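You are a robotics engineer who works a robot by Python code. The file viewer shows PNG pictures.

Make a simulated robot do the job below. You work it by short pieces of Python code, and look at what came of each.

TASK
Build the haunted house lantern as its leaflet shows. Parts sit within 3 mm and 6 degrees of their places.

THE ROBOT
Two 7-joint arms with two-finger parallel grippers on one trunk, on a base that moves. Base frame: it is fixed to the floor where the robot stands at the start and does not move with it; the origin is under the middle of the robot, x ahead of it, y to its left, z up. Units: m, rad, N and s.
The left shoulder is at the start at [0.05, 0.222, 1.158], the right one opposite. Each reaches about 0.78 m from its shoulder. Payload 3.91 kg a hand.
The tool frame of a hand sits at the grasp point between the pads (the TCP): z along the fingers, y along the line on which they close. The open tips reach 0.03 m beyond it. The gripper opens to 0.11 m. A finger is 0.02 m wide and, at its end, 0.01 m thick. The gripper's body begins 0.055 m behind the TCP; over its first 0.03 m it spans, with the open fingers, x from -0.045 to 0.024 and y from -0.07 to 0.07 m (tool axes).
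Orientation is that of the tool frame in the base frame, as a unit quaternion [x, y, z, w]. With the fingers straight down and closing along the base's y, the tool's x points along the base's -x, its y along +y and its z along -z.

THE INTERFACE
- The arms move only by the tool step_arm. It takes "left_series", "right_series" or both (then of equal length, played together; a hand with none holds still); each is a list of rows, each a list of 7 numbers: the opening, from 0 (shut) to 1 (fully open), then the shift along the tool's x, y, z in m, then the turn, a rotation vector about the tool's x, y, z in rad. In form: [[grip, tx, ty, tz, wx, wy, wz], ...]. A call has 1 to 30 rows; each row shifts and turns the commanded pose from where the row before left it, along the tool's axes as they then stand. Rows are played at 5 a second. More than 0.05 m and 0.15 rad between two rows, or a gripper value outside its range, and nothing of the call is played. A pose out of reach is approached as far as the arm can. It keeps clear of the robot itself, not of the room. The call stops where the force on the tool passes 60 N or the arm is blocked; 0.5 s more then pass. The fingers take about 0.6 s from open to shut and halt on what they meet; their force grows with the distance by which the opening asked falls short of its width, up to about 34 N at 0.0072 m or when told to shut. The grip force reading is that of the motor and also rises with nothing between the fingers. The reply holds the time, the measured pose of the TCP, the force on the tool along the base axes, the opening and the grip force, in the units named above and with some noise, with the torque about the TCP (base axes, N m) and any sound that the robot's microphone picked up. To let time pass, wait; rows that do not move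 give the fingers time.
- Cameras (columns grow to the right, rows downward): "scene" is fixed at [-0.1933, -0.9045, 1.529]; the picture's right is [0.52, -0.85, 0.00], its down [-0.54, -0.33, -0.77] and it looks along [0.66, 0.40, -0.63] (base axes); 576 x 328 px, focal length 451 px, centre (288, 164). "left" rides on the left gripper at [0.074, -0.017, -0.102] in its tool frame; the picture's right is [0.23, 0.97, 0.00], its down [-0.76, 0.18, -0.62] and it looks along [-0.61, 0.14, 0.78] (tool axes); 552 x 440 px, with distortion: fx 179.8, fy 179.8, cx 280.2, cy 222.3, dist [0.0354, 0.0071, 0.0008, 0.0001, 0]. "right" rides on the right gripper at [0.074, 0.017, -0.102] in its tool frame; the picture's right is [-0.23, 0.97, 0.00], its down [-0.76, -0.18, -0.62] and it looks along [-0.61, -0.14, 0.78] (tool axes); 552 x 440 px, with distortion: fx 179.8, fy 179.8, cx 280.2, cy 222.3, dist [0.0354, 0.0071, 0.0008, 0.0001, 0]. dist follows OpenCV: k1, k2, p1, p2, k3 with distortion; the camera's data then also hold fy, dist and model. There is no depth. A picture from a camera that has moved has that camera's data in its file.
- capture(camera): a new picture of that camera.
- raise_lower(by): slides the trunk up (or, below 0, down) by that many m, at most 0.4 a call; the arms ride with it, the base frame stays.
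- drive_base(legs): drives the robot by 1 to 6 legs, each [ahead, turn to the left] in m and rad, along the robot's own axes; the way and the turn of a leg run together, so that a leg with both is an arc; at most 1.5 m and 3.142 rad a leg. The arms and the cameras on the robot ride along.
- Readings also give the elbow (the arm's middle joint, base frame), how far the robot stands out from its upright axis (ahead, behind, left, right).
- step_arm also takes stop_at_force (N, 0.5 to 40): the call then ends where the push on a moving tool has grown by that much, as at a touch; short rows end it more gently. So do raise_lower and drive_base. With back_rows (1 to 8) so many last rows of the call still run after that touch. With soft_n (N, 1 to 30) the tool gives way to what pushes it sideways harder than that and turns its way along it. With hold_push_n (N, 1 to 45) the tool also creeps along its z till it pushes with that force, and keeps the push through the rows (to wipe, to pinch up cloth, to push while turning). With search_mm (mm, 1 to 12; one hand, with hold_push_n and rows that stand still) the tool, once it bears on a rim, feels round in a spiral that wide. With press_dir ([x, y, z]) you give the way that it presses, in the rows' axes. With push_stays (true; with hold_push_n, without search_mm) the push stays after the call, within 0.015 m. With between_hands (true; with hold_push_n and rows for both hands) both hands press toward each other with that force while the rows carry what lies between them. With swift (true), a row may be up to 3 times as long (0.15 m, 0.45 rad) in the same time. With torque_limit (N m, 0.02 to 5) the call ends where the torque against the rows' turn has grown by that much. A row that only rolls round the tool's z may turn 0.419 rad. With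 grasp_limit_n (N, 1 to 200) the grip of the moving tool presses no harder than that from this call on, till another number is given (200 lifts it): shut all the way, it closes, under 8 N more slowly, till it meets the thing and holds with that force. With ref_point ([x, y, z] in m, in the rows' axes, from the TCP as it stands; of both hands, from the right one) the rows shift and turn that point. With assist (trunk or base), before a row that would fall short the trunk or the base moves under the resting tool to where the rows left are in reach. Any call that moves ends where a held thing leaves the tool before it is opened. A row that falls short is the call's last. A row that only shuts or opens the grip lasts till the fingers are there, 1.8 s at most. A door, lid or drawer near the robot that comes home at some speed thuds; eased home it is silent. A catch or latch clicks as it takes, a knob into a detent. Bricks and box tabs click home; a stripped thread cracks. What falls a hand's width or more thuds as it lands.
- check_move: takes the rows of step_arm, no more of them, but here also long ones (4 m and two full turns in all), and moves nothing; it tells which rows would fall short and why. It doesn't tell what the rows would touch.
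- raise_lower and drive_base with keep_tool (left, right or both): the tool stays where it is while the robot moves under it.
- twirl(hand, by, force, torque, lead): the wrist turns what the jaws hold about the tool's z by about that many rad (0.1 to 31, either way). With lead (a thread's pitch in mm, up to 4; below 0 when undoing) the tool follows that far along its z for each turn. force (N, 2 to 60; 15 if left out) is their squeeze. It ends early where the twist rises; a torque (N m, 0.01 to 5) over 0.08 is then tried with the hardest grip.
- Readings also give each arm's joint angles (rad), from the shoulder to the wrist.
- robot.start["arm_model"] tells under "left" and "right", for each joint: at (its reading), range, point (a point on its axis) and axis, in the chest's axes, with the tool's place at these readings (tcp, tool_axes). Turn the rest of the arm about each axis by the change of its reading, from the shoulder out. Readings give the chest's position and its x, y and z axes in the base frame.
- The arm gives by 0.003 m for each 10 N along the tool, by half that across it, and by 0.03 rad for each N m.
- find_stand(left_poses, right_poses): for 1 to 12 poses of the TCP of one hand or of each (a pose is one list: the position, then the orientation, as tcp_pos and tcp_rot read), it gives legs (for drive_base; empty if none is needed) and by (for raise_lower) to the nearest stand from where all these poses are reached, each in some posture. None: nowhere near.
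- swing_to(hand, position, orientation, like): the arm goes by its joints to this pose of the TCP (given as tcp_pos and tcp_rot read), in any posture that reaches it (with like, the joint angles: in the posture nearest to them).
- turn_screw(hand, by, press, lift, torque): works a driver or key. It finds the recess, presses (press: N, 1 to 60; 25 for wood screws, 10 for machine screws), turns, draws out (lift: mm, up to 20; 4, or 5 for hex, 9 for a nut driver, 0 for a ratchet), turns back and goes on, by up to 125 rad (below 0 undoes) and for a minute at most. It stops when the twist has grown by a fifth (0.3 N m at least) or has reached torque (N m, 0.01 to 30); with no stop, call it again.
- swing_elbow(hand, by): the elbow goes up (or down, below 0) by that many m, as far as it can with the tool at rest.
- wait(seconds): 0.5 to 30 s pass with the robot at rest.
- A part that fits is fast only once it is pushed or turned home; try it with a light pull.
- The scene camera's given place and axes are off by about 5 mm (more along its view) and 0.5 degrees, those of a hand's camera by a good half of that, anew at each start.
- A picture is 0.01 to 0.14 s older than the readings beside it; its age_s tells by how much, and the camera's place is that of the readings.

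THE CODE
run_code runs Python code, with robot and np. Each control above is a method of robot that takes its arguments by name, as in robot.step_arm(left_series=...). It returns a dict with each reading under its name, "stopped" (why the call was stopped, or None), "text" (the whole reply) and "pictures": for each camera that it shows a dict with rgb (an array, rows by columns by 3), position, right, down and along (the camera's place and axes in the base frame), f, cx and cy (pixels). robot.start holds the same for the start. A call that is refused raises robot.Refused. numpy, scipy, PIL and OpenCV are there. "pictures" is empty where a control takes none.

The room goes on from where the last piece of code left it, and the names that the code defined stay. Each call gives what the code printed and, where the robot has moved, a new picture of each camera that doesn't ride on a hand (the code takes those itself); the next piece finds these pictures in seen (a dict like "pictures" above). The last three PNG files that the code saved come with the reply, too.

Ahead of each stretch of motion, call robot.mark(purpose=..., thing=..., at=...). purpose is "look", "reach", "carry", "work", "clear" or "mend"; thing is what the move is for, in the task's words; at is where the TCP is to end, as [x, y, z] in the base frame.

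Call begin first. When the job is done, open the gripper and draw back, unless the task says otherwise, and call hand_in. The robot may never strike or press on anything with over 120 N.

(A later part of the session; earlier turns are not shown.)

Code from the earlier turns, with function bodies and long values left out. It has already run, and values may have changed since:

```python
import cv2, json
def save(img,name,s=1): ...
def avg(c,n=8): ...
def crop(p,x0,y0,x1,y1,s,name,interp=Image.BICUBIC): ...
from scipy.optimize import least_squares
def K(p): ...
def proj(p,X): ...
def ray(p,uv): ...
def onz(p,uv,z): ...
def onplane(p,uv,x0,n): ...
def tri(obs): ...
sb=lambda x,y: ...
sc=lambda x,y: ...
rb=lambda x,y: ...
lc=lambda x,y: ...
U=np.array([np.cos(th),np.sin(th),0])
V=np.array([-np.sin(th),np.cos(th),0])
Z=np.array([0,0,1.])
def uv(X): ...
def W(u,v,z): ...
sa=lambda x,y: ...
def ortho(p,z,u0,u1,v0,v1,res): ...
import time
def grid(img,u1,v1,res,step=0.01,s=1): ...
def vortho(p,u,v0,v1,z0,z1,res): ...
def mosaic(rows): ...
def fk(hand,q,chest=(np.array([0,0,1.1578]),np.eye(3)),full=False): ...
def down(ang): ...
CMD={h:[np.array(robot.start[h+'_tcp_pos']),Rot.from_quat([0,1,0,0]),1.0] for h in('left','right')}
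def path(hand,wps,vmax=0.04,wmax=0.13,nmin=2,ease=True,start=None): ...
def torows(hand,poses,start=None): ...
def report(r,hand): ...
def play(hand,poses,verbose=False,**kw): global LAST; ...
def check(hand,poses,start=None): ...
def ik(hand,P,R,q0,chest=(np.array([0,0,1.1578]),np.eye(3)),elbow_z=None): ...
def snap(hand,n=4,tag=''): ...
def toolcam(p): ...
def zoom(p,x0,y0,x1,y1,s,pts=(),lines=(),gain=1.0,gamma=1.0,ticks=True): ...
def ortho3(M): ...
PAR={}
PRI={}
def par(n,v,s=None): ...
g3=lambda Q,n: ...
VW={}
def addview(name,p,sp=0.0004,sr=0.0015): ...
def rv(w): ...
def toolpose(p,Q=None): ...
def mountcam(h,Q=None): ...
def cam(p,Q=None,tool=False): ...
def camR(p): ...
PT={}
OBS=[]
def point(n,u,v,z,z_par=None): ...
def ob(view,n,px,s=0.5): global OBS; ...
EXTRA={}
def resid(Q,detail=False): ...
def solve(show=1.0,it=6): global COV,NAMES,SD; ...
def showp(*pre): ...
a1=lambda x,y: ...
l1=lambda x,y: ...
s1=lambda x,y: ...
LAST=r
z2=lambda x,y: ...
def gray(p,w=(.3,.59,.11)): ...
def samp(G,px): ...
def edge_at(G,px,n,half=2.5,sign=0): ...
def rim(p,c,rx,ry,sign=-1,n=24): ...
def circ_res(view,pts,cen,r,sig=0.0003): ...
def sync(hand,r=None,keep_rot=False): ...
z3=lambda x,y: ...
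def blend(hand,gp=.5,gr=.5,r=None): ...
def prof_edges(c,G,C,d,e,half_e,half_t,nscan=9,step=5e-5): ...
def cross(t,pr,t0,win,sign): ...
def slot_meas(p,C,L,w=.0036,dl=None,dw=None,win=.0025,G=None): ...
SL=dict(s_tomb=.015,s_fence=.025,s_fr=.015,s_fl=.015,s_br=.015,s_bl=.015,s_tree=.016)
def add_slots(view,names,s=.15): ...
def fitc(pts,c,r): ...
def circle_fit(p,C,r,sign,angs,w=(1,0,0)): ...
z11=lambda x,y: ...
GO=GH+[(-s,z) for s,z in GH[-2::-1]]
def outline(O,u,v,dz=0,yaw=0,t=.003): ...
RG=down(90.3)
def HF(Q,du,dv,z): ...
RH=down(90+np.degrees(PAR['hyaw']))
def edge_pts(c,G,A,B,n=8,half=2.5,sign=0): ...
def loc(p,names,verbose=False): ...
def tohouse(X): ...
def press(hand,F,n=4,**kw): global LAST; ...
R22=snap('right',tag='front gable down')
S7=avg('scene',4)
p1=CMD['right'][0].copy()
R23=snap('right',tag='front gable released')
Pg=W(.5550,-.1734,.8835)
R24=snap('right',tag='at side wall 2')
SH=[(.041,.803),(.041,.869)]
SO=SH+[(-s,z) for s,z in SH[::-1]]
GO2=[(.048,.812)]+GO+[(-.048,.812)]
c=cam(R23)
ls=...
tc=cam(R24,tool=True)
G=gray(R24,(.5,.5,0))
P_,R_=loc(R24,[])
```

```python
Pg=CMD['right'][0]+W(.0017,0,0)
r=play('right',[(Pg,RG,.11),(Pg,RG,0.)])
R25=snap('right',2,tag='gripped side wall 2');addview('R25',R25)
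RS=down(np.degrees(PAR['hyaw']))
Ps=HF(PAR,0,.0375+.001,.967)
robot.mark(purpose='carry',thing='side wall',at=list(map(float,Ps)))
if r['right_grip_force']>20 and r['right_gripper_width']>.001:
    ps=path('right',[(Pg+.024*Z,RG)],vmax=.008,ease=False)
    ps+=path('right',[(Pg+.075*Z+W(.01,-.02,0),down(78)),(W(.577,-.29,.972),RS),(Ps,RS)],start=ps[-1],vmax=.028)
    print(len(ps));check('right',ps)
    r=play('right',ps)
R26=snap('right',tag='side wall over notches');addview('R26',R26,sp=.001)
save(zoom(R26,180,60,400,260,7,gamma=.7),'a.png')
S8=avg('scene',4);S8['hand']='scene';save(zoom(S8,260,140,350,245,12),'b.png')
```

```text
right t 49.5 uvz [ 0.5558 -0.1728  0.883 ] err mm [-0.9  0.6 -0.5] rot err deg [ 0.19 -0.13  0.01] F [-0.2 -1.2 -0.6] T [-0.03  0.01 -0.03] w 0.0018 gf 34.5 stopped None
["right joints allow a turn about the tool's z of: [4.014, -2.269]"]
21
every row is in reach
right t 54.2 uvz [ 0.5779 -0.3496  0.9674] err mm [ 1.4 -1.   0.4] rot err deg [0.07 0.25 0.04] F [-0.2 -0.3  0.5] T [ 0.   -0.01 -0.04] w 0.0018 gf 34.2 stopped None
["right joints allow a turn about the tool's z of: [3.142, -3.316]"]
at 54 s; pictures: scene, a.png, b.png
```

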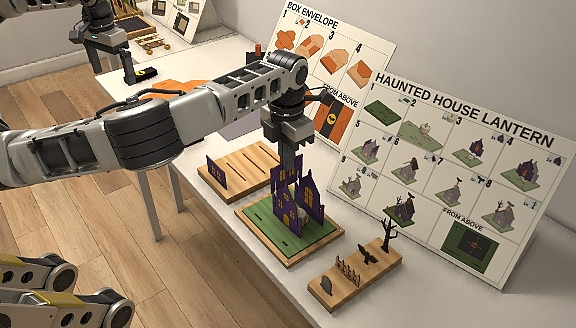

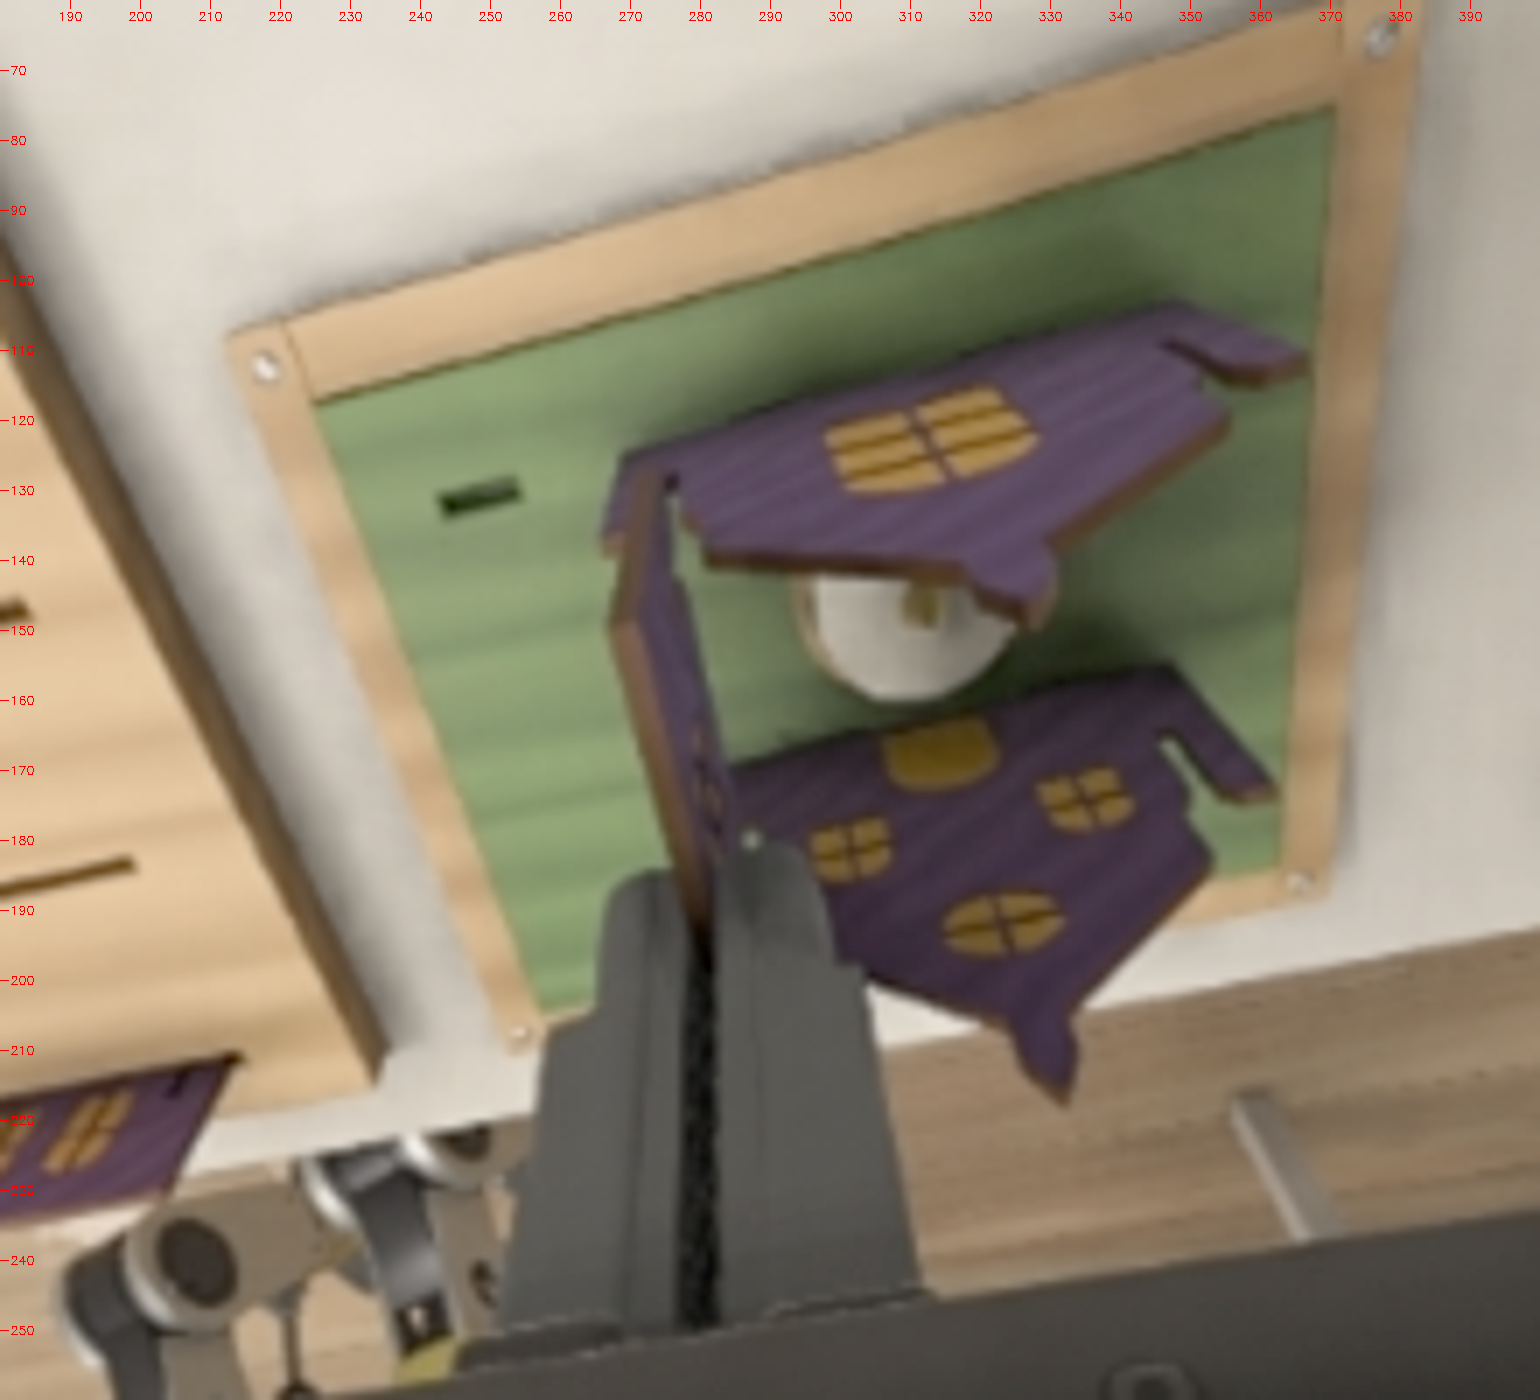

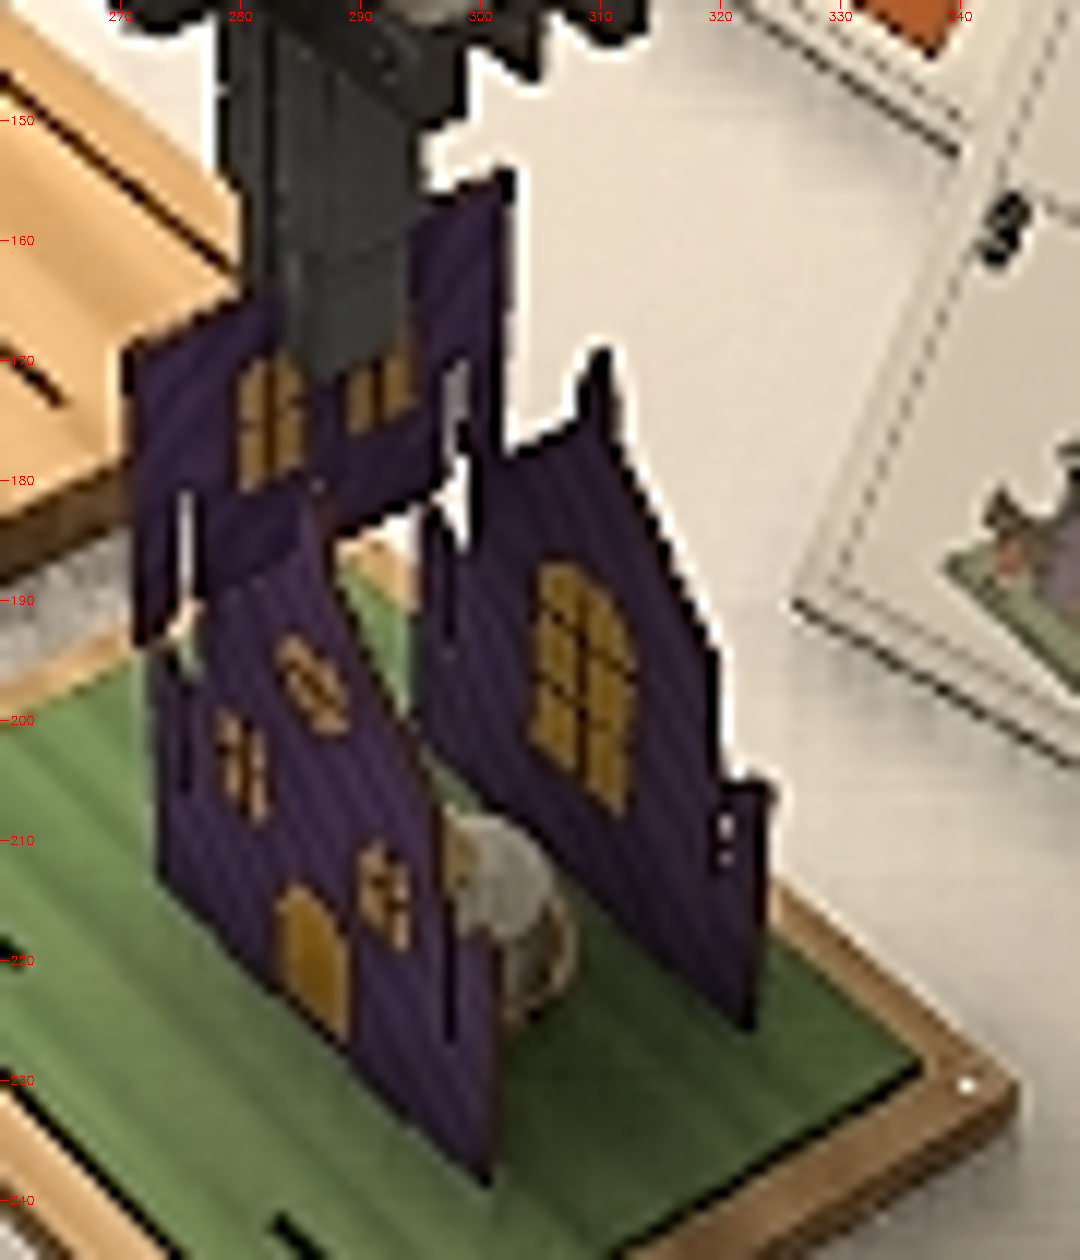

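```python
LN={};LOBS=[]
def rays(c,px):
    px=np.array(px,float).reshape(-1,1,2)
    n=cv2.undistortPointsIter(px,K(c),np.array(c['dist'],float),None,None,(3,50,1e-9))[:,0] if 'dist' in c else (px[:,0]-[c['cx'],c['cy']])/c['f']
    return np.c_[n,np.ones(len(n))]
def lob(view,name,px,s=.25):
    global LOBS
    LOBS=[o for o in LOBS if not(o[0]==view and o[1]==name)]
    if len(px):LOBS.append((view,name,rays(VW[view],px),s,np.array(px)))
def lres(Q,only=None,detail=False):
    out=[];cs={};ls={}
    for v,n,d,s,_ in LOBS:
        if only and v!=only:continue
        k=(v,n.startswith('T:'))
        if k not in cs:cs[k]=cam(VW[v],Q,k[1])
        if n not in ls:ls[n]=LN[n](Q)
        c=cs[k];A,B=ls[n];nn=c['M']@np.cross(A-c['position'],B-c['position']);e=d@nn/np.hypot(nn[0],nn[1])*c['f']
        out.append((v,n,e) if detail else e/s)
    return out if detail else (np.concatenate(out) if out else np.zeros(0))
EXTRA['lines']=lres
par('b_far',.050);par('b_near',-.080);par('b_left',.100);par('b_right',-.070)
LN['far']=lambda Q:(HF(Q,Q['b_far'],.1,Q['z_base']),HF(Q,Q['b_far'],-.07,Q['z_base']))
LN['near']=lambda Q:(HF(Q,Q['b_near'],-.07,Q['z_base']),HF(Q,Q['b_near'],.1,Q['z_base']))
LN['left']=lambda Q:(HF(Q,-.08,Q['b_left'],Q['z_base']),HF(Q,.05,Q['b_left'],Q['z_base']))
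LN['right']=lambda Q:(HF(Q,.05,Q['b_right'],Q['z_base']),HF(Q,-.08,Q['b_right'],Q['z_base']))
def base_edges(view,s=.3,n=8):
    p=VW[view];c=cam(p);im=p['rgb'].astype(float);G=100*(im[...,0]-im[...,1])/(im[...,0]+im[...,1]+1);cen=HF(PAR,-.015,.015,PAR['z_base']);cnt={}
    for name in('far','near','left','right'):
        A,B=LN[name](PAR);d=(B-A)/np.linalg.norm(B-A);o=np.cross(d,Z);o*=np.sign(o@(A-cen));pts=[]
        for t in np.linspace(.06,.94,n):
            C=A+(B-A)*t;q=proj(c,C)[0]
            if not(8<q[0]<im.shape[1]-8 and 8<q[1]<im.shape[0]-8) or (C-c['position'])@c['along']<.02:continue
            tt,pr=prof_edges(c,G,C,o,d,.003,.007,7,1e-4)
            if pr[(tt<-.003)].max()>-6 or pr[(tt>.003)].min()<5:continue
            pts.append(proj(c,C+o*cross(tt,pr,0,.003,1))[0])
        lob(view,name,pts,s);cnt[name]=len(pts)
    return cnt
def loc(p,names,verbose=False,edges=True):
    n=p['name'];keys=[n+'.'+k+a for k in'tr' for a in'xyz']
    for it in range(2):
        for s in names:
            C,ww,ll,px=slot_meas(p,PT[s](PAR),SL[s]);ob(n,s,px,.15)
            if verbose and it:print(s,uv(C-PT[s](PAR))*1e3,'w %.2f l %.2f'%(ww*1e3,ll*1e3))
        cnt=base_edges(n) if edges else None
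        os_=[o for o in OBS if o[0]==n and not o[1].startswith('T:')];X=[PT[o[1]](PAR) for o in os_]
        def f(x):
            Q=dict(PAR);Q.update(zip(keys,x));e=(proj(cam(p,Q),X)-np.array([o[2] for o in os_]))/np.array([o[3] for o in os_])[:,None] if os_ else np.zeros(0)
            return np.r_[e.ravel(),lres(Q,n),x/np.array([PRI[k][1] for k in keys])]
        s=least_squares(f,np.array([PAR[k] for k in keys]),x_scale=1e-3,loss='soft_l1',f_scale=2);PAR.update(zip(keys,s.x))
    print(n,cnt,'rms %.2f max %.2f sigma'%(np.sqrt(np.mean(s.fun[:-6]**2)),np.abs(s.fun[:-6]).max()),'dev mm',(uv(s.x[:3])*1e3).round(2),'deg',np.degrees(uv(s.x[3:])).round(2))
    return toolpose(p)
for v in('R0','R7','R8','R10','R15','R19','R21','R23','R26'):print(v,base_edges(v))
add_slots('R26',['s_tree'])
t0=time.time();solve();print(time.time()-t0);showp('right','z_','h','b_','R26')
print([(v,n,round(e.mean(),2)) for v,n,e in lres(PAR,detail=True)])
P_,R_=loc(R26,['s_tree'],True);print(uv(P_),tohouse(P_))
```

```text
R0 {'far': 0, 'near': 8, 'left': 1, 'right': 8}
R7 {'far': 6, 'near': 7, 'left': 8, 'right': 2}
R8 {'far': 6, 'near': 7, 'left': 6, 'right': 3}
R10 {'far': 5, 'near': 6, 'left': 8, 'right': 5}
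R15 {'far': 7, 'near': 8, 'left': 8, 'right': 3}
R19 {'far': 6, 'near': 8, 'left': 8, 'right': 2}
R21 {'far': 3, 'near': 7, 'left': 7, 'right': 3}
R23 {'far': 3, 'near': 6, 'left': 8, 'right': 3}
R26 {'far': 8, 'near': 0, 'left': 8, 'right': 7}
R26 s_tree [ 607.4209 -311.0922  814.3629] w 4.13 l 15.13
rms px 0.207 n 126
   R0 rk_nl [1.23 0.33]
12.723423480987549
right_tx -0.93±0.31; right_rx -5.59±1.27; right_ty -1.52±0.27; right_ry 1.51±1.29; right_tz -0.32±0.67; right_rz -2.59±1.27; z_table 799.48±0.60; z_rack 818.43±0.68; z_base 814.63±0.73; z_box 811.89±1.27; hu 576.79±0.19; hv -386.91±0.27; hyaw 4.60±1.40; hdu 30.11±0.07; hdv 20.03±0.06; R26.tx -0.85±0.36; R26.rx 0.17±1.44; R26.ty -0.04±0.43; R26.ry 0.40±1.45; R26.tz 0.23±0.38; R26.rz -0.50±1.11; b_far 49.74±0.11; b_near -79.52±0.16; b_left 98.90±0.18; b_right -70.77±0.17
[('R0', 'near', np.float64(-0.23)), ('R0', 'left', np.float64(0.04)), ('R0', 'right', np.float64(0.02)), ('R7', 'far', np.float64(0.06)), ('R7', 'near', np.float64(-0.01)), ('R7', 'left', np.float64(-0.09)), ('R7', 'right', np.float64(0.01)), ('R8', 'far', np.float64(-0.02)), ('R8', 'near', np.float64(-0.06)), ('R8', 'left', np.float64(0.03)), ('R8', 'right', np.float64(-0.04)), ('R10', 'far', np.float64(0.04)), ('R10', 'near', np.float64(-0.01)), ('R10', 'left', np.float64(-0.04)), ('R10', 'right', np.float64(0.01)), ('R15', 'far', np.float64(-0.0)), ('R15', 'near', np.float64(0.07)), ('R15', 'left', np.float64(0.06)), ('R15', 'right', np.float64(-0.03)), ('R19', 'far', np.float64(0.13)), ('R19', 'near', np.float64(0.16)), ('R19', 'left', np.float64(-0.0)), ('R19', 'right', np.float64(0.15)), ('R21', 'far', np.float64(-0.02)), ('R21', 'near', np.float64(-0.0)), ('R21', 'left', np.float64(0.0)), ('R21', 'right', np.float64(-0.12)), ('R23', 'far', np.float64(0.02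)), ('R23', 'near', np.float64(0.15)), ('R23', 'left', np.float64(0.01)), ('R23', 'right', np.float64(0.05)), ('R26', 'far', np.float64(-0.05)), ('R26', 'left', np.float64(0.1)), ('R26', 'right', np.float64(-0.0))]
s_tree [-0.1186  0.2386  0.    ] w 4.13 l 15.11
R26 {'far': 8, 'near': 0, 'left': 8, 'right': 7} rms 0.45 max 0.97 sigma dev mm [-0.78 -0.36  0.24] deg [-0.    0.02 -0.02]
[ 0.5772 -0.35    0.9676] [  0.543   36.9439 153.0108]
at 54 s; pictures: none, as the robot has not moved
```

```python
def port(p,O,ax,ay,x0,x1,y0,y1,res,tool=False,step=.01,gamma=.7,lines=()):
    """rectified view on the plane O + x*ax + y*ay (x to the right, y up)"""
    c=cam(p,tool=tool);xs=x0+res*(np.arange(int(round((x1-x0)/res)))+.5);ys=y1-res*(np.arange(int(round((y1-y0)/res)))+.5)
    G=np.array(O)+xs[None,:,None]*np.array(ax)+ys[:,None,None]*np.array(ay)
    px=proj(c,G.reshape(-1,3)).reshape(len(ys),len(xs),2).astype(np.float32)-.5
    im=cv2.remap(p['rgb'],px[...,0],px[...,1],cv2.INTER_CUBIC);im=(255*(im/255.)**gamma).astype(np.uint8)
    f=lambda q:(int(round((q[0]-x0)/res*16-8)),int(round((y1-q[1])/res*16-8)))
    for l in lines:
        for a,b in zip(l[:-1],l[1:]):cv2.line(im,f(a),f(b),(0,255,255),1,cv2.LINE_AA,4)
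    for k in range(int(np.ceil(x0/step)),int(x1/step)+1):
        x=int(round((k*step-x0)/res));cv2.line(im,(x,0),(x,10),(255,0,0),1);cv2.putText(im,'%d'%round(k*step*1e3),(x-10,22),0,.4,(255,0,0),1)
    for k in range(int(np.ceil(y0/step)),int(y1/step)+1):
        y=int(round((y1-k*step)/res));cv2.line(im,(0,y),(10,y),(255,0,0),1);cv2.putText(im,'%d'%round(k*step*1e3),(12,y+4),0,.4,(255,0,0),1)
    return im
def HA():
    a=PAR['hyaw'];return np.cos(a)*U+np.sin(a)*V,np.cos(a)*V-np.sin(a)*U
hU,hV=HA();zb=PAR['z_base']
GM=[(s,z-.812) for s,z in GO2]
a=port(R26,HF(PAR,.0301+.0015,0,zb),hV,Z,-.06,.06,-.005,.14,.00017,lines=[GM])
b=port(R26,HF(PAR,-.0301+.0015,0,zb),hV,Z,-.06,.06,-.005,.14,.00017,lines=[GM])
save(mosaic([[a,b]]),'a.png')
save(port(S8,HF(PAR,0,.0369-.0015,zb),hU,Z,-.06,.06,0.04,.16,.00015),'b.png')
tc=cam(R26,tool=True);G=gray(R26,(0,1,0))
print([np.round(onz(tc,q,.0145)*1e3,2) for q in edge_pts(tc,G,[.038,-.0018,.0145],[.02,-.0018,.0145],4,1.8)])
print([np.round(onz(tc,q,.0805)*1e3,2) for q in edge_pts(tc,G,[.018,.001,.0805],[.0,.001,.0805],4,1.8)])
save(zoom(R26,255,115,300,195,14,gamma=.7,lines=[proj(tc,[[.041,y,.0805],[.041,y,.0145],[0,y,.0145]]) for y in(-.0015,.0015)]+[proj(tc,[[.041,.0015,.0805],[0,.0015,.0805]])]),'c.png')
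```

```text
[array([38.  , -1.72, 14.5 ]), array([32.  , -1.75, 14.5 ]), array([26.01, -1.6 , 14.5 ]), array([20.01, -1.58, 14.5 ])]
[array([18.  ,  1.04, 80.5 ]), array([12.  ,  0.89, 80.5 ]), array([ 6.  ,  1.14, 80.5 ]), array([-0.  ,  0.75, 80.5 ])]
at 54 s; pictures: a.png, b.png, c.png
```

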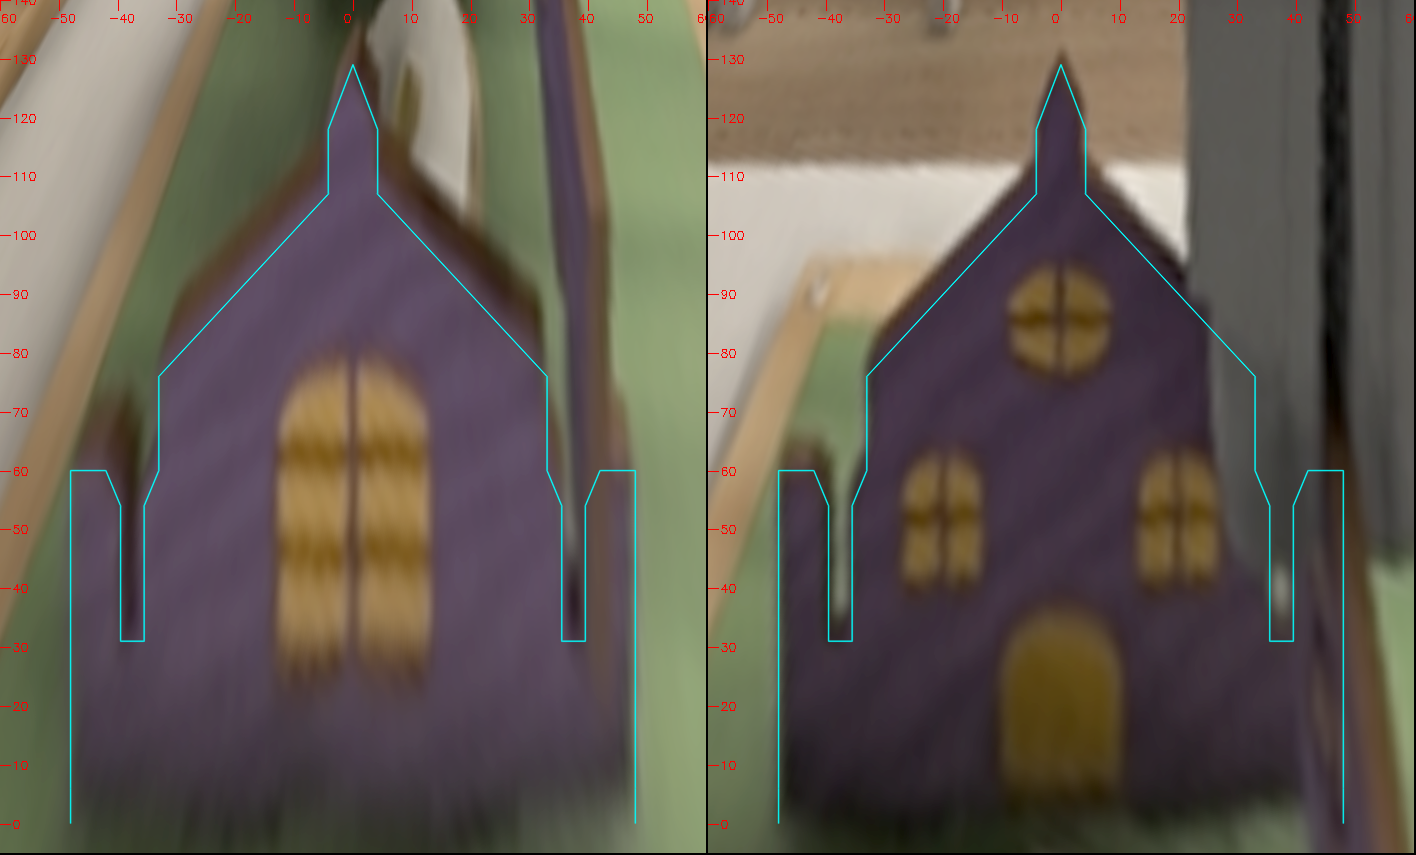

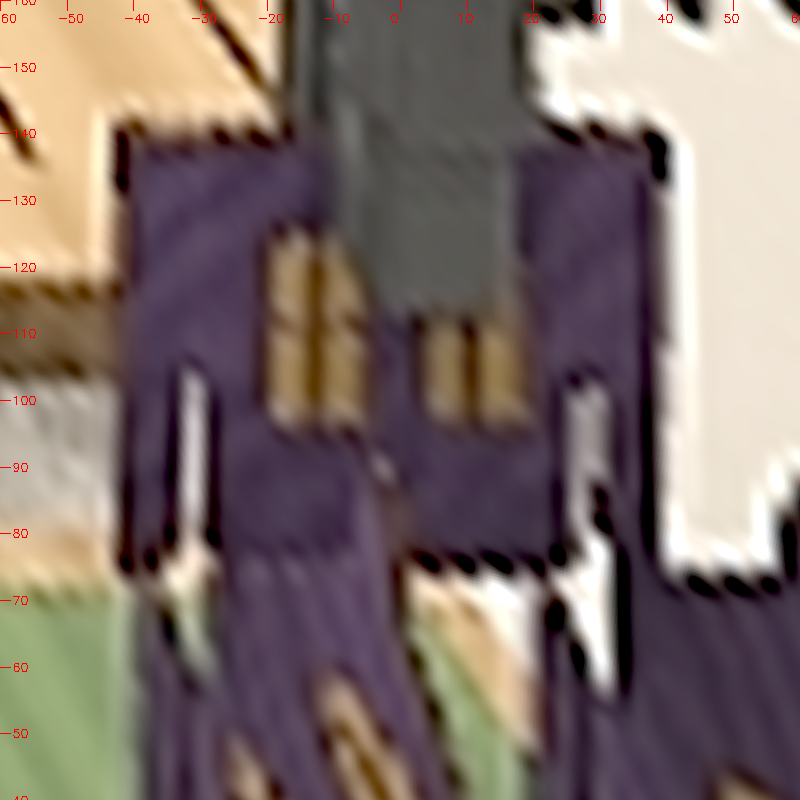

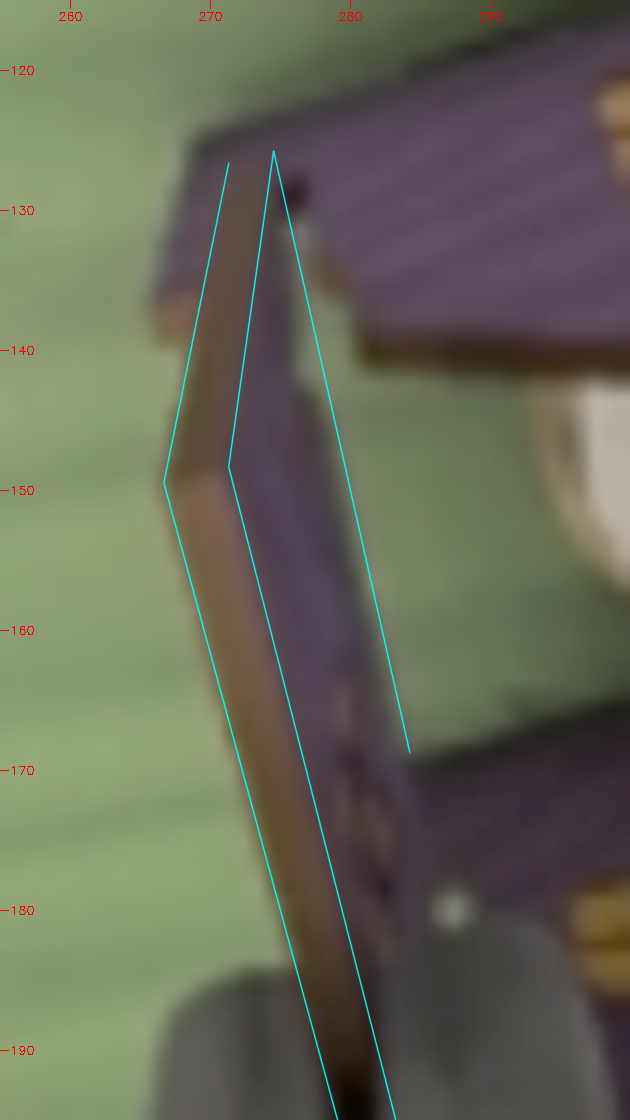

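```python
robot.mark(purpose='work',thing='side wall',at=list(map(float,HF(PAR,0,.0372,.893))))
p1=CMD['right'][0]+W(-.0006,-.0007,0)
r=play('right',[(p1-z*Z,RS,0.) for z in(.003,.008,.013,.018,.022,.025)],stop_at_force=4)
R27=snap('right',tag='side wall in mouths');addview('R27',R27,sp=.0008)
P_,R_=loc(R27,['s_tree']);print(uv(P_),'ends',tohouse(P_+R_@[.03,-.0003,.078]),tohouse(P_+R_@[-.03,-.0003,.078]))
S9=avg('scene',4);S9['hand']='scene'
save(mosaic([[zoom(R27,250,105,330,205,8,gamma=.7),zoom(S9,262,150,332,245,8)]]),'a.png')
```

```text
right t 55.7 uvz [ 0.5756 -0.35    0.9416] err mm [-0.3 -0.7 -0.4] rot err deg [0.07 0.25 0.04] F [-0.2 -0.3 -1.3] T [ 0.04 -0.    0.03] w 0.0018 gf 34.1 stopped None
["right joints allow a turn about the tool's z of: [3.142, -3.316]"]
R27 {'far': 8, 'near': 0, 'left': 7, 'right': 5} rms 0.60 max 1.44 sigma dev mm [ 0.57 -0.52  0.99] deg [-0.01  0.   -0.04]
[ 0.5762 -0.3505  0.9426] ends [29.2304 36.8485 49.8301] [-30.769   36.7427  50.089 ]
at 56 s; pictures: scene, a.png
```

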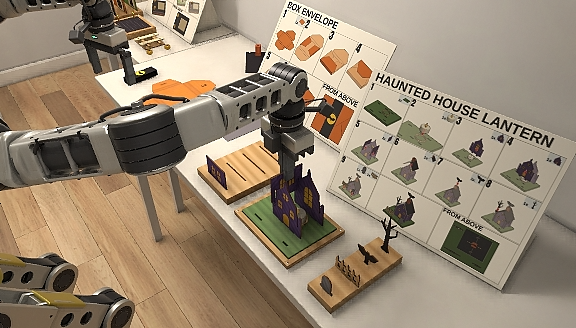

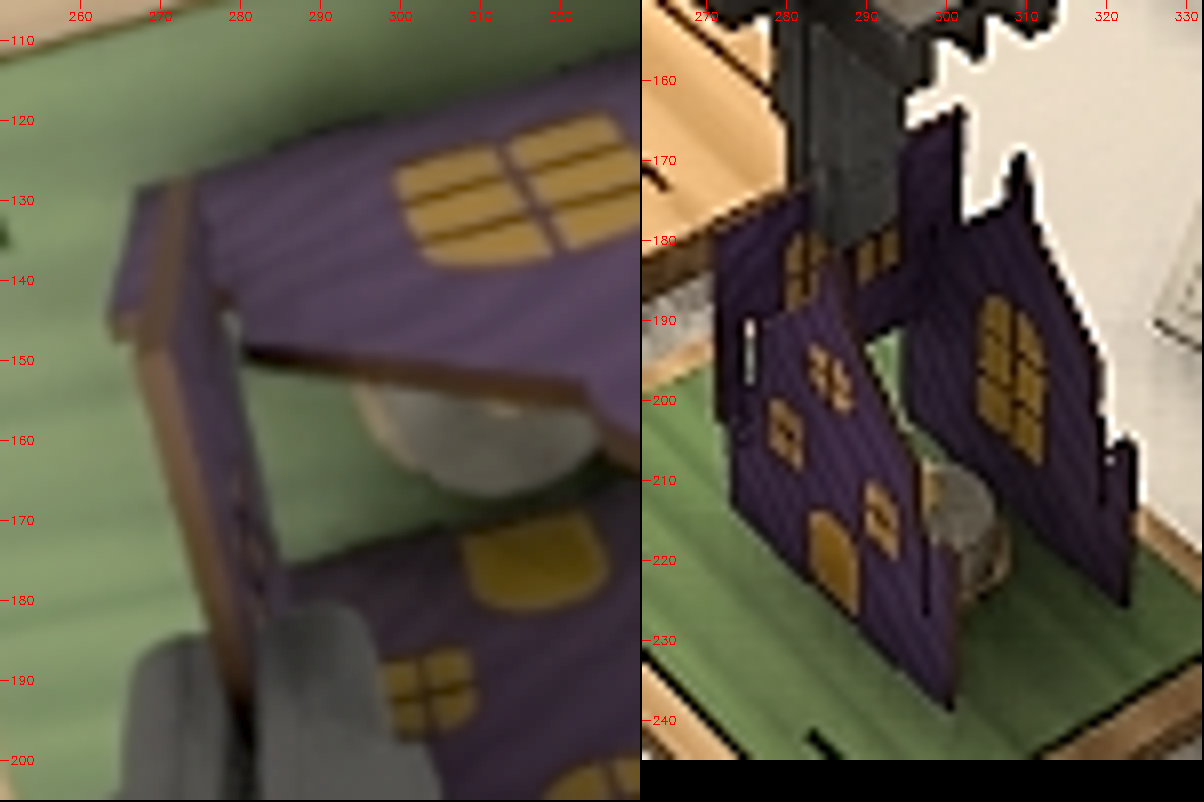

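```python
p1=CMD['right'][0]+W(.0006,.0005,0)
r=play('right',[(p1-z*Z,RS,0.) for z in(.002,.007,.012,.017,.022,.027,.032,.037,.041,.044,.046,.048,.050,.052,.054)],stop_at_force=7)
R28=snap('right',tag='side wall down');addview('R28',R28,sp=.0008)
P_,R_=loc(R28,['s_tree']);print(uv(P_),'ends',tohouse(P_+R_@[.03,-.0003,.078]),tohouse(P_+R_@[-.03,-.0003,.078]))
S9=avg('scene',4);S9['hand']='scene'
save(mosaic([[zoom(R28,240,105,380,245,6,gamma=.7),zoom(S9,262,150,332,245,9)]]),'a.png')
```

```text
right t 59.1 uvz [ 0.5769 -0.3487  0.8944] err mm [0.3 0.  6.4] rot err deg [-0.13  0.09  0.15] F [-1.  -0.5  3.4] T [-0.03 -0.08 -0.02] w 0.0018 gf 34.1 stopped stopped in row 15 (right hand): the force on the tool changed by as much as was asked; the commanded pose now lies on the row's line, as far along as the tool got
["right joints allow a turn about the tool's z of: [3.142, -3.316]", "stopped in row 15 (right hand): the force on the tool changed by as much as was asked; the commanded pose now lies on the row's line, as far along as the tool got"]
R28 {'far': 8, 'near': 0, 'left': 7, 'right': 4} rms 0.60 max 1.86 sigma dev mm [-0.59 -0.41  1.5 ] deg [-0.01  0.02 -0.13]
[ 0.5763 -0.3492  0.8959] ends [29.4958 37.9281  3.2078] [-30.5039  37.798    3.3252]
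at 59 s; pictures: scene, a.png
```

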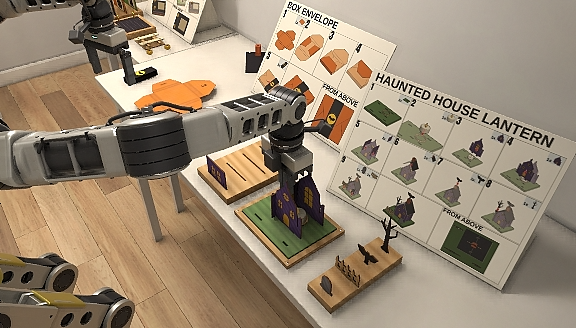

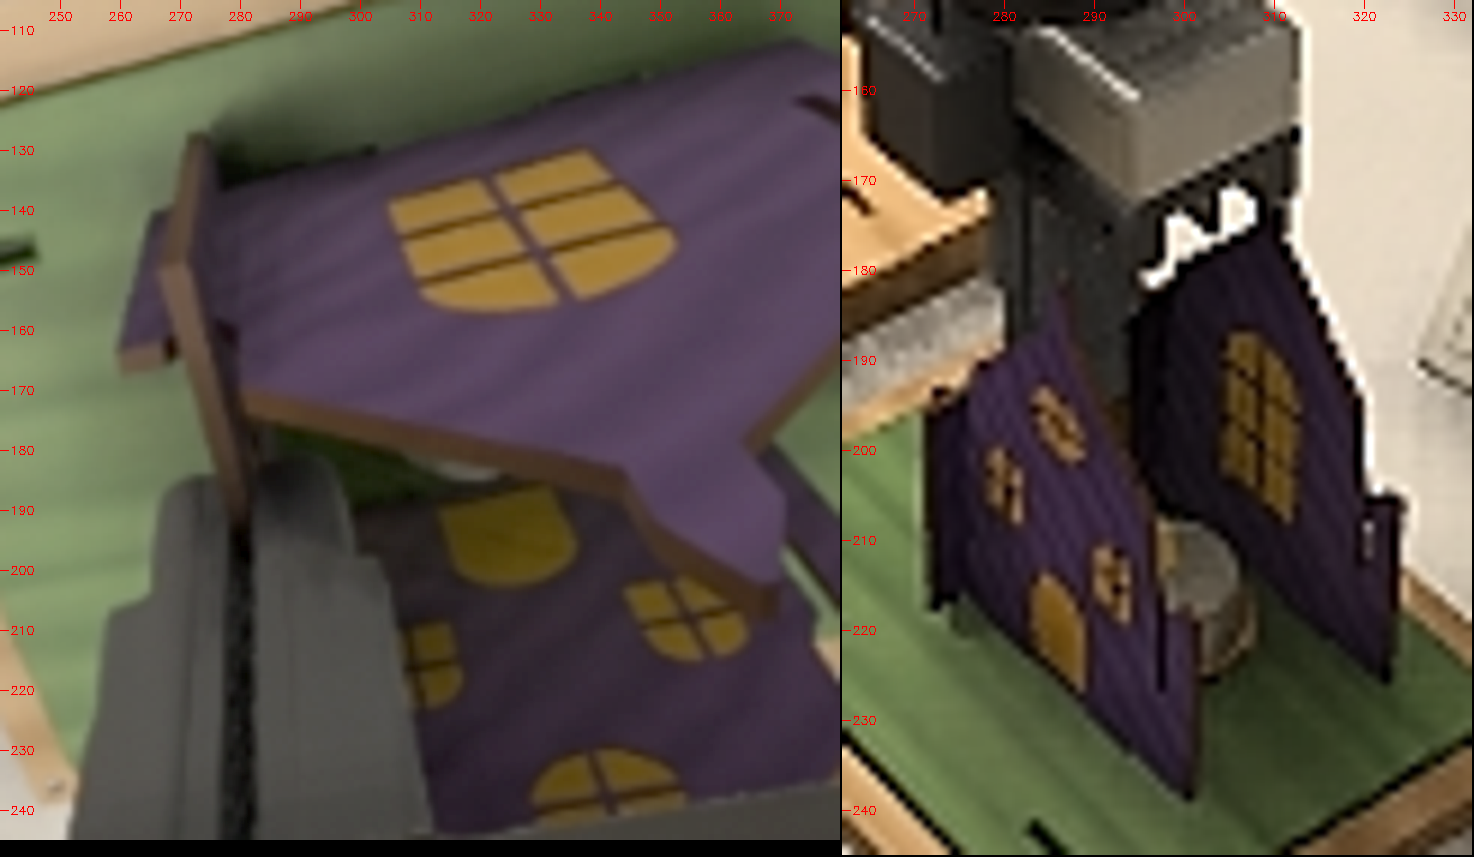

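```python
addview('S9',S9)
zb=PAR['z_base']
def wall3d(dv,z0,h=.063,hw=.041):
    return [np.array([HF(PAR,a,dv+k*.0015,zb+z) for a,z in((-hw,z0),(hw,z0),(hw,z0+h),(-hw,z0+h),(-hw,z0))]) for k in(-1,1)]
def gable3d(du,O=None):
    O=O or GM2
    return [np.array([HF(PAR,du+k*.0015,s,zb+z) for s,z in O]) for k in(-1,1)]
G2=[(.048,0),(.048,.062),(.042,.062),(.0395,.056),(.0395,.031),(.0355,.031),(.0355,.056),(.033,.062),(.033,.078),(.0045,.108),(.0045,.119),(0,.1295)]
GM2=G2+[(-s,z) for s,z in G2[-2::-1]]+[G2[0]]
c=cam(S9)
a=zoom(S9,264,185,290,225,22,gamma=.7);b=zoom(S9,264,185,290,225,22,gamma=.7,lines=[proj(c,o) for o in wall3d(.0375,0)+gable3d(-.0301)[:1]])
save(mosaic([[a,b]]),'a.png')
c=cam(R28)
a=zoom(R28,252,118,300,185,14,gamma=.6);b=zoom(R28,252,118,300,185,14,gamma=.6,lines=[proj(c,o) for o in wall3d(.0375,0)+gable3d(.0301)[1:]])
save(mosaic([[a,b]]),'b.png')
```

```text
at 59 s; pictures: a.png, b.png
```

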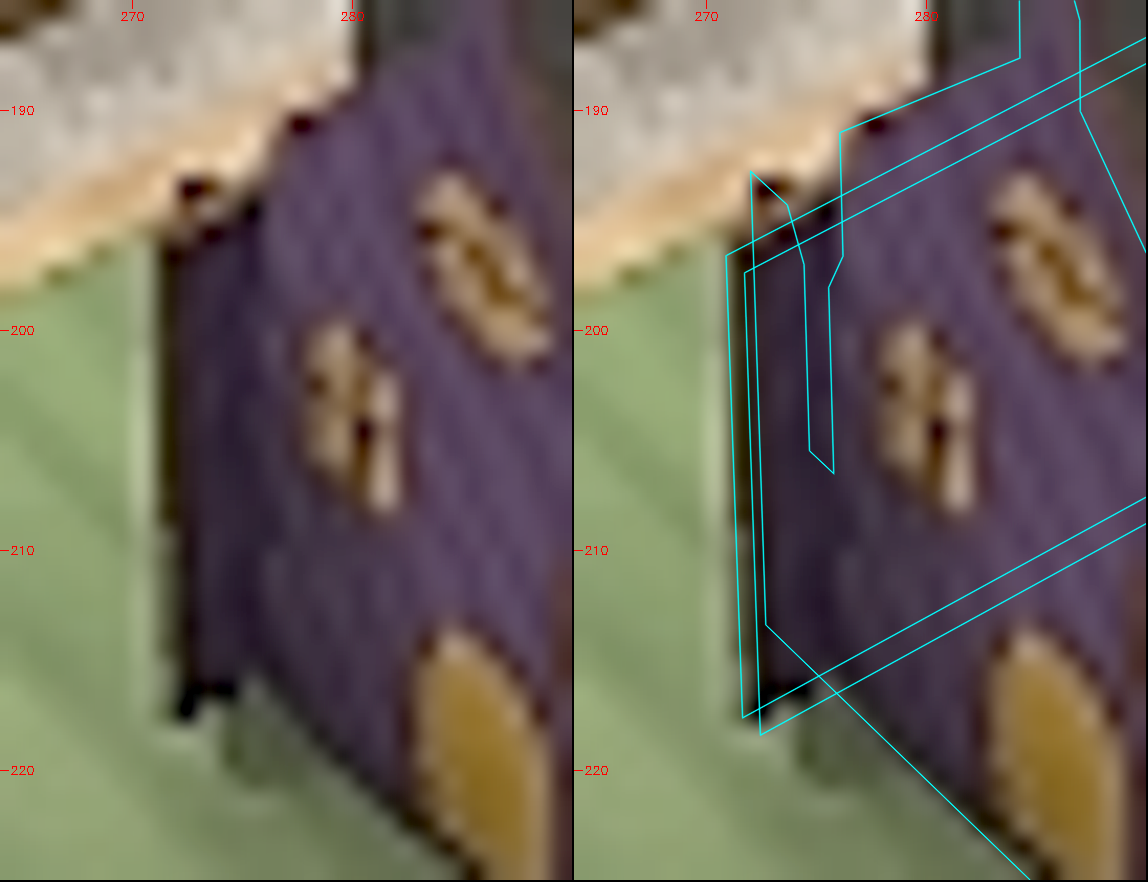

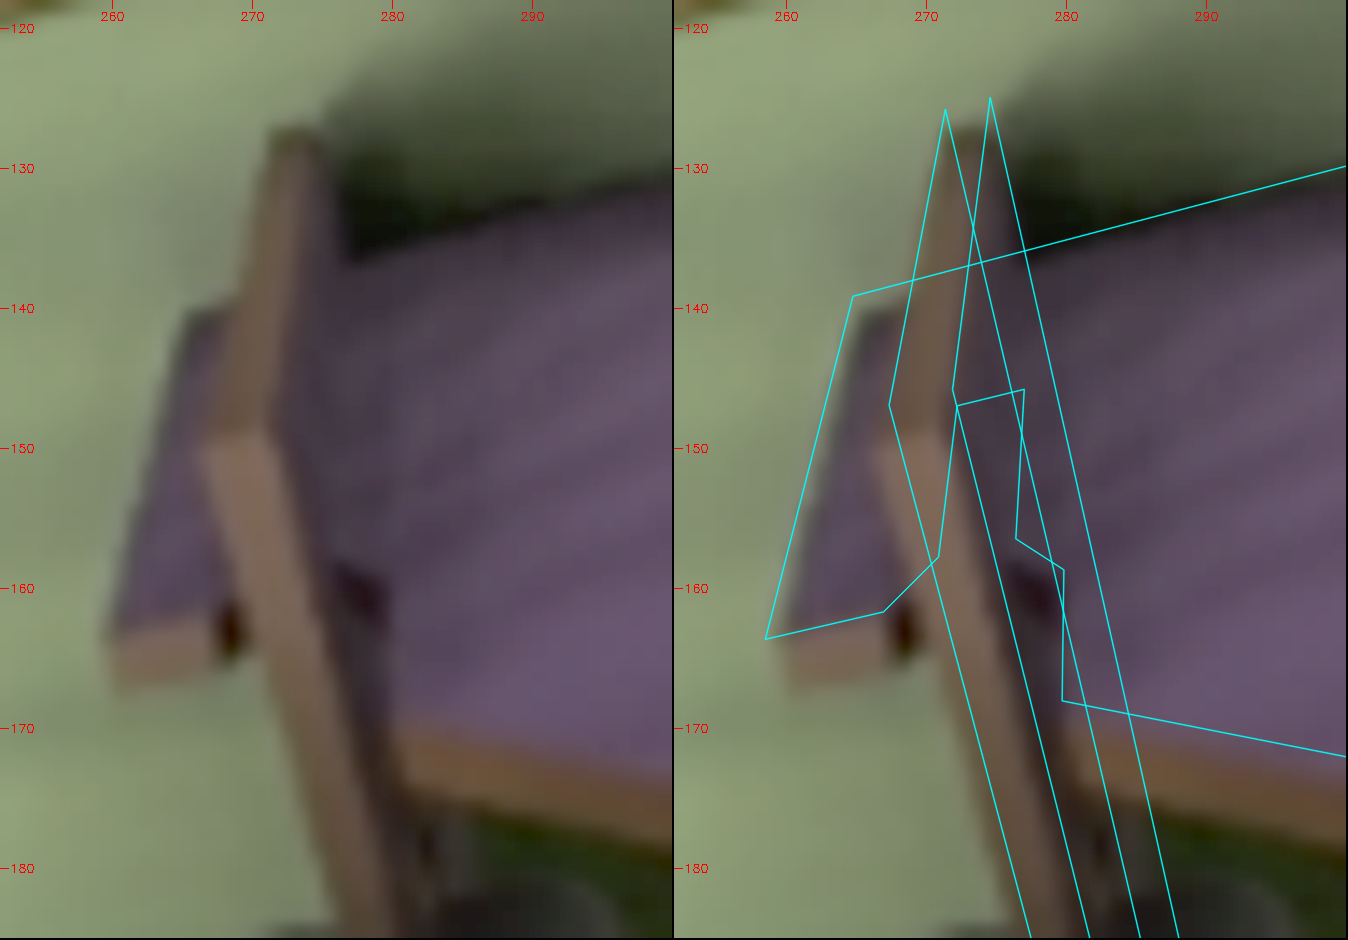

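```python
r=press('right',10,5)
R29=snap('right',tag='side wall pressed');addview('R29',R29,sp=.0008)
P_,R_=loc(R29,['s_tree']);print(uv(P_),'ends',tohouse(P_+R_@[.03,-.0003,.078]),tohouse(P_+R_@[-.03,-.0003,.078]))
save(mosaic([[zoom(R28,252,118,300,185,14,gamma=.6),zoom(R29,252,118,300,185,14,gamma=.6)]]),'b.png')
```

```text
right t 60.4 uvz [ 0.5768 -0.3484  0.8944] err mm [0.3 0.4 6.4] rot err deg [-0.23 -0.04  0.15] F [-1.9 -0.9 10.6] T [-0.09  0.02 -0.04] w 0.0018 gf 33.9 stopped None
["right joints allow a turn about the tool's z of: [3.142, -3.316]"]
R29 {'far': 8, 'near': 0, 'left': 7, 'right': 4} rms 0.65 max 2.11 sigma dev mm [-0.67 -0.47  1.49] deg [-0.02  0.03 -0.12]
[ 0.5762 -0.3489  0.8959] ends [29.5672 38.0566  3.262 ] [-30.4327  37.9112   3.2519]
at 60 s; pictures: scene, b.png
```

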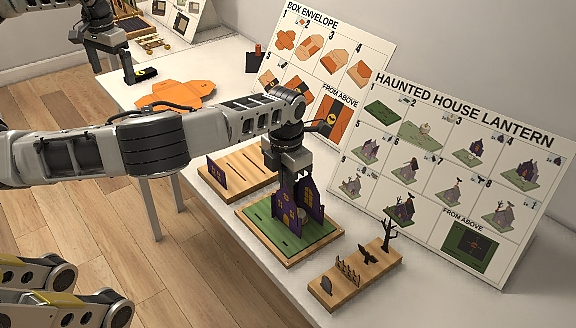

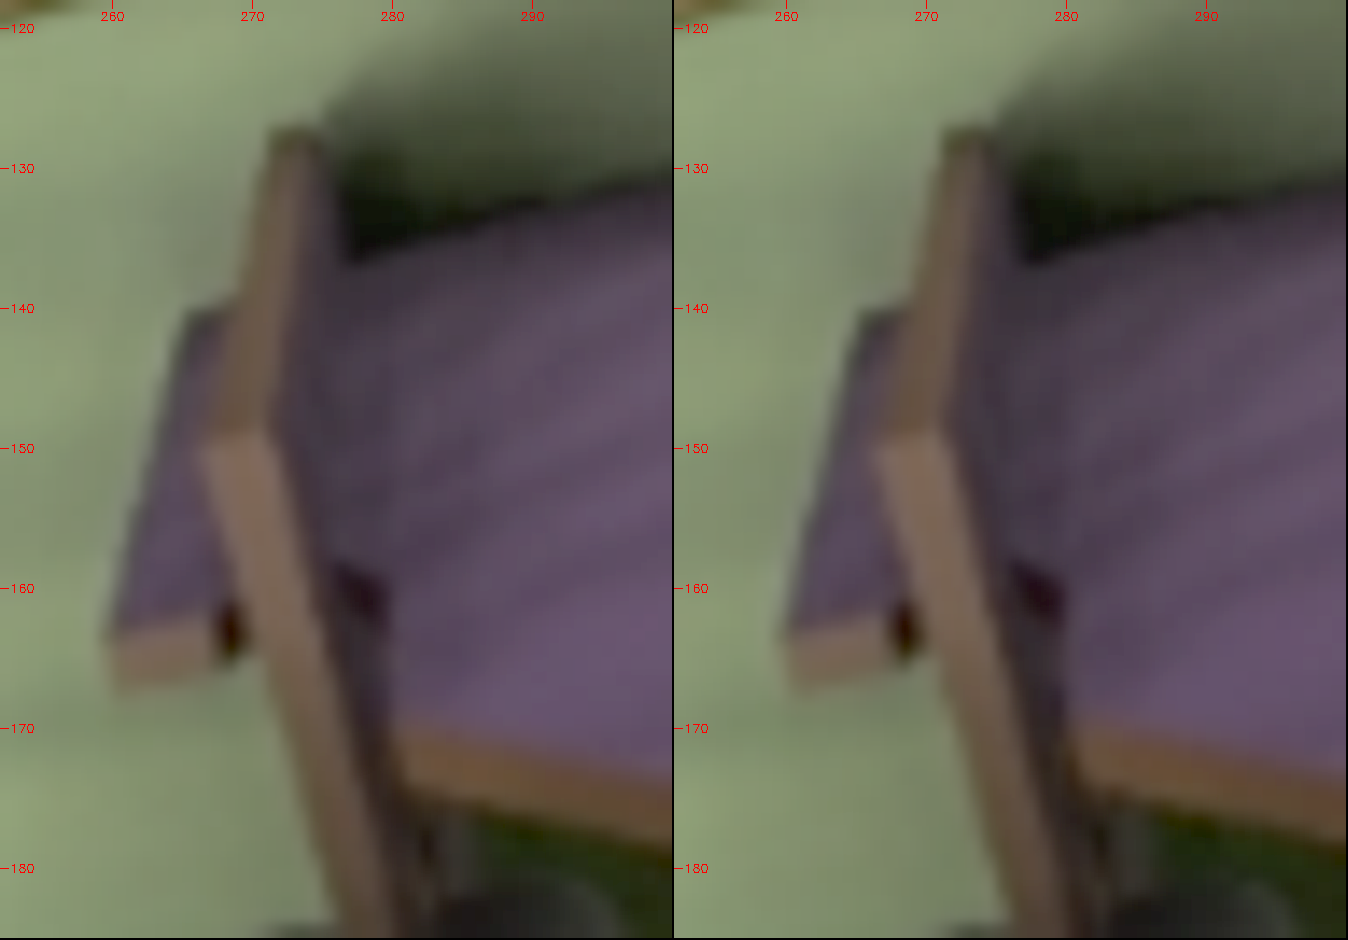

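```python
p0=np.array(LAST['right_tcp_pos']);CMD['right'][0]=W(uv(CMD['right'][0])[0],uv(CMD['right'][0])[1],p0[2]-.0055);blend('right',0,.5)
Rn=CMD['right'][1];p1=CMD['right'][0]+.0045*Z
robot.mark(purpose='clear',thing='side wall',at=list(map(float,W(.574,-.338,.935))))
r=play('right',[(p1,Rn,0.),(p1,Rn,.16)]+path('right',[(p1+.025*Z,RS,.17),(W(.574,-.338,.935),RS,.17)],start=(p1,Rn,.16),vmax=.03))
R30=snap('right',tag='side wall released');addview('R30',R30,sp=.0007)
blend('right',.6,.5)
Pg=W(.5040,-.1737,.8845)
robot.mark(purpose='reach',thing='second side wall',at=list(map(float,Pg)))
r=play('right',path('right',[(W(.54,-.26,.945),down(45),.2),(W(.505,-.18,.922),RG,.2),(W(.504,-.1737,.905),RG,.16),(Pg,RG,.13)],vmax=.035))
R31=snap('right',tag='at side wall 1');addview('R31',R31)
tc=cam(R31,tool=True);G=gray(R31,(.5,.5,0))
print([np.round(onz(tc,q,.0155)*1e3,2) for q in edge_pts(tc,G,[.038,-.0018,.0155],[-.025,-.0018,.0155],8,2.5,)])
P_,R_=loc(R30,['s_tree']);c=cam(R30)
save(mosaic([[zoom(R31,240,110,320,250,6,gamma=.7,lines=[proj(tc,[[.041,y,.0805],[.041,y,.0155],[-.04,y,.0155]]) for y in(-.0018,.0012)]),zoom(R30,250,100,400,240,6,gamma=.7,lines=[proj(c,o) for o in wall3d(.0375,0)])]]),'a.png')
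```

```text
right t 62.2 uvz [ 0.5743 -0.3382  0.9377] err mm [ 0.3 -0.2  2.7] rot err deg [ 0.47 -0.03  0.15] F [ 0.1 -0.4 -0.1] T [-0.03 -0.    0.  ] w 0.0178 gf 0.0 stopped None
["right joints allow a turn about the tool's z of: [3.142, -3.316]"]
right t 65.8 uvz [ 0.5038 -0.174   0.8857] err mm [-0.2 -0.3  1.2] rot err deg [-0.13  0.22  0.42] F [-0.8  0.7 -0.4] T [-0.01 -0.    0.01] w 0.0139 gf 0.1 stopped None
["right joints allow a turn about the tool's z of: [3.84, -2.269]"]
[array([38.02, -1.28, 15.5 ]), array([29.02, -1.27, 15.5 ]), array([20.02, -1.44, 15.5 ]), array([11.02, -1.5 , 15.5 ]), array([ 2.03, -1.46, 15.5 ]), array([-6.99, -1.7 , 15.5 ]), array([-15.97,  -1.48,  15.5 ]), array([-24.96,  -1.51,  15.5 ])]
R30 {'far': 8, 'near': 1, 'left': 5, 'right': 5} rms 0.56 max 1.31 sigma dev mm [-0.25 -0.58  0.66] deg [-0.04  0.02 -0.05]
at 66 s; pictures: scene, a.png
```

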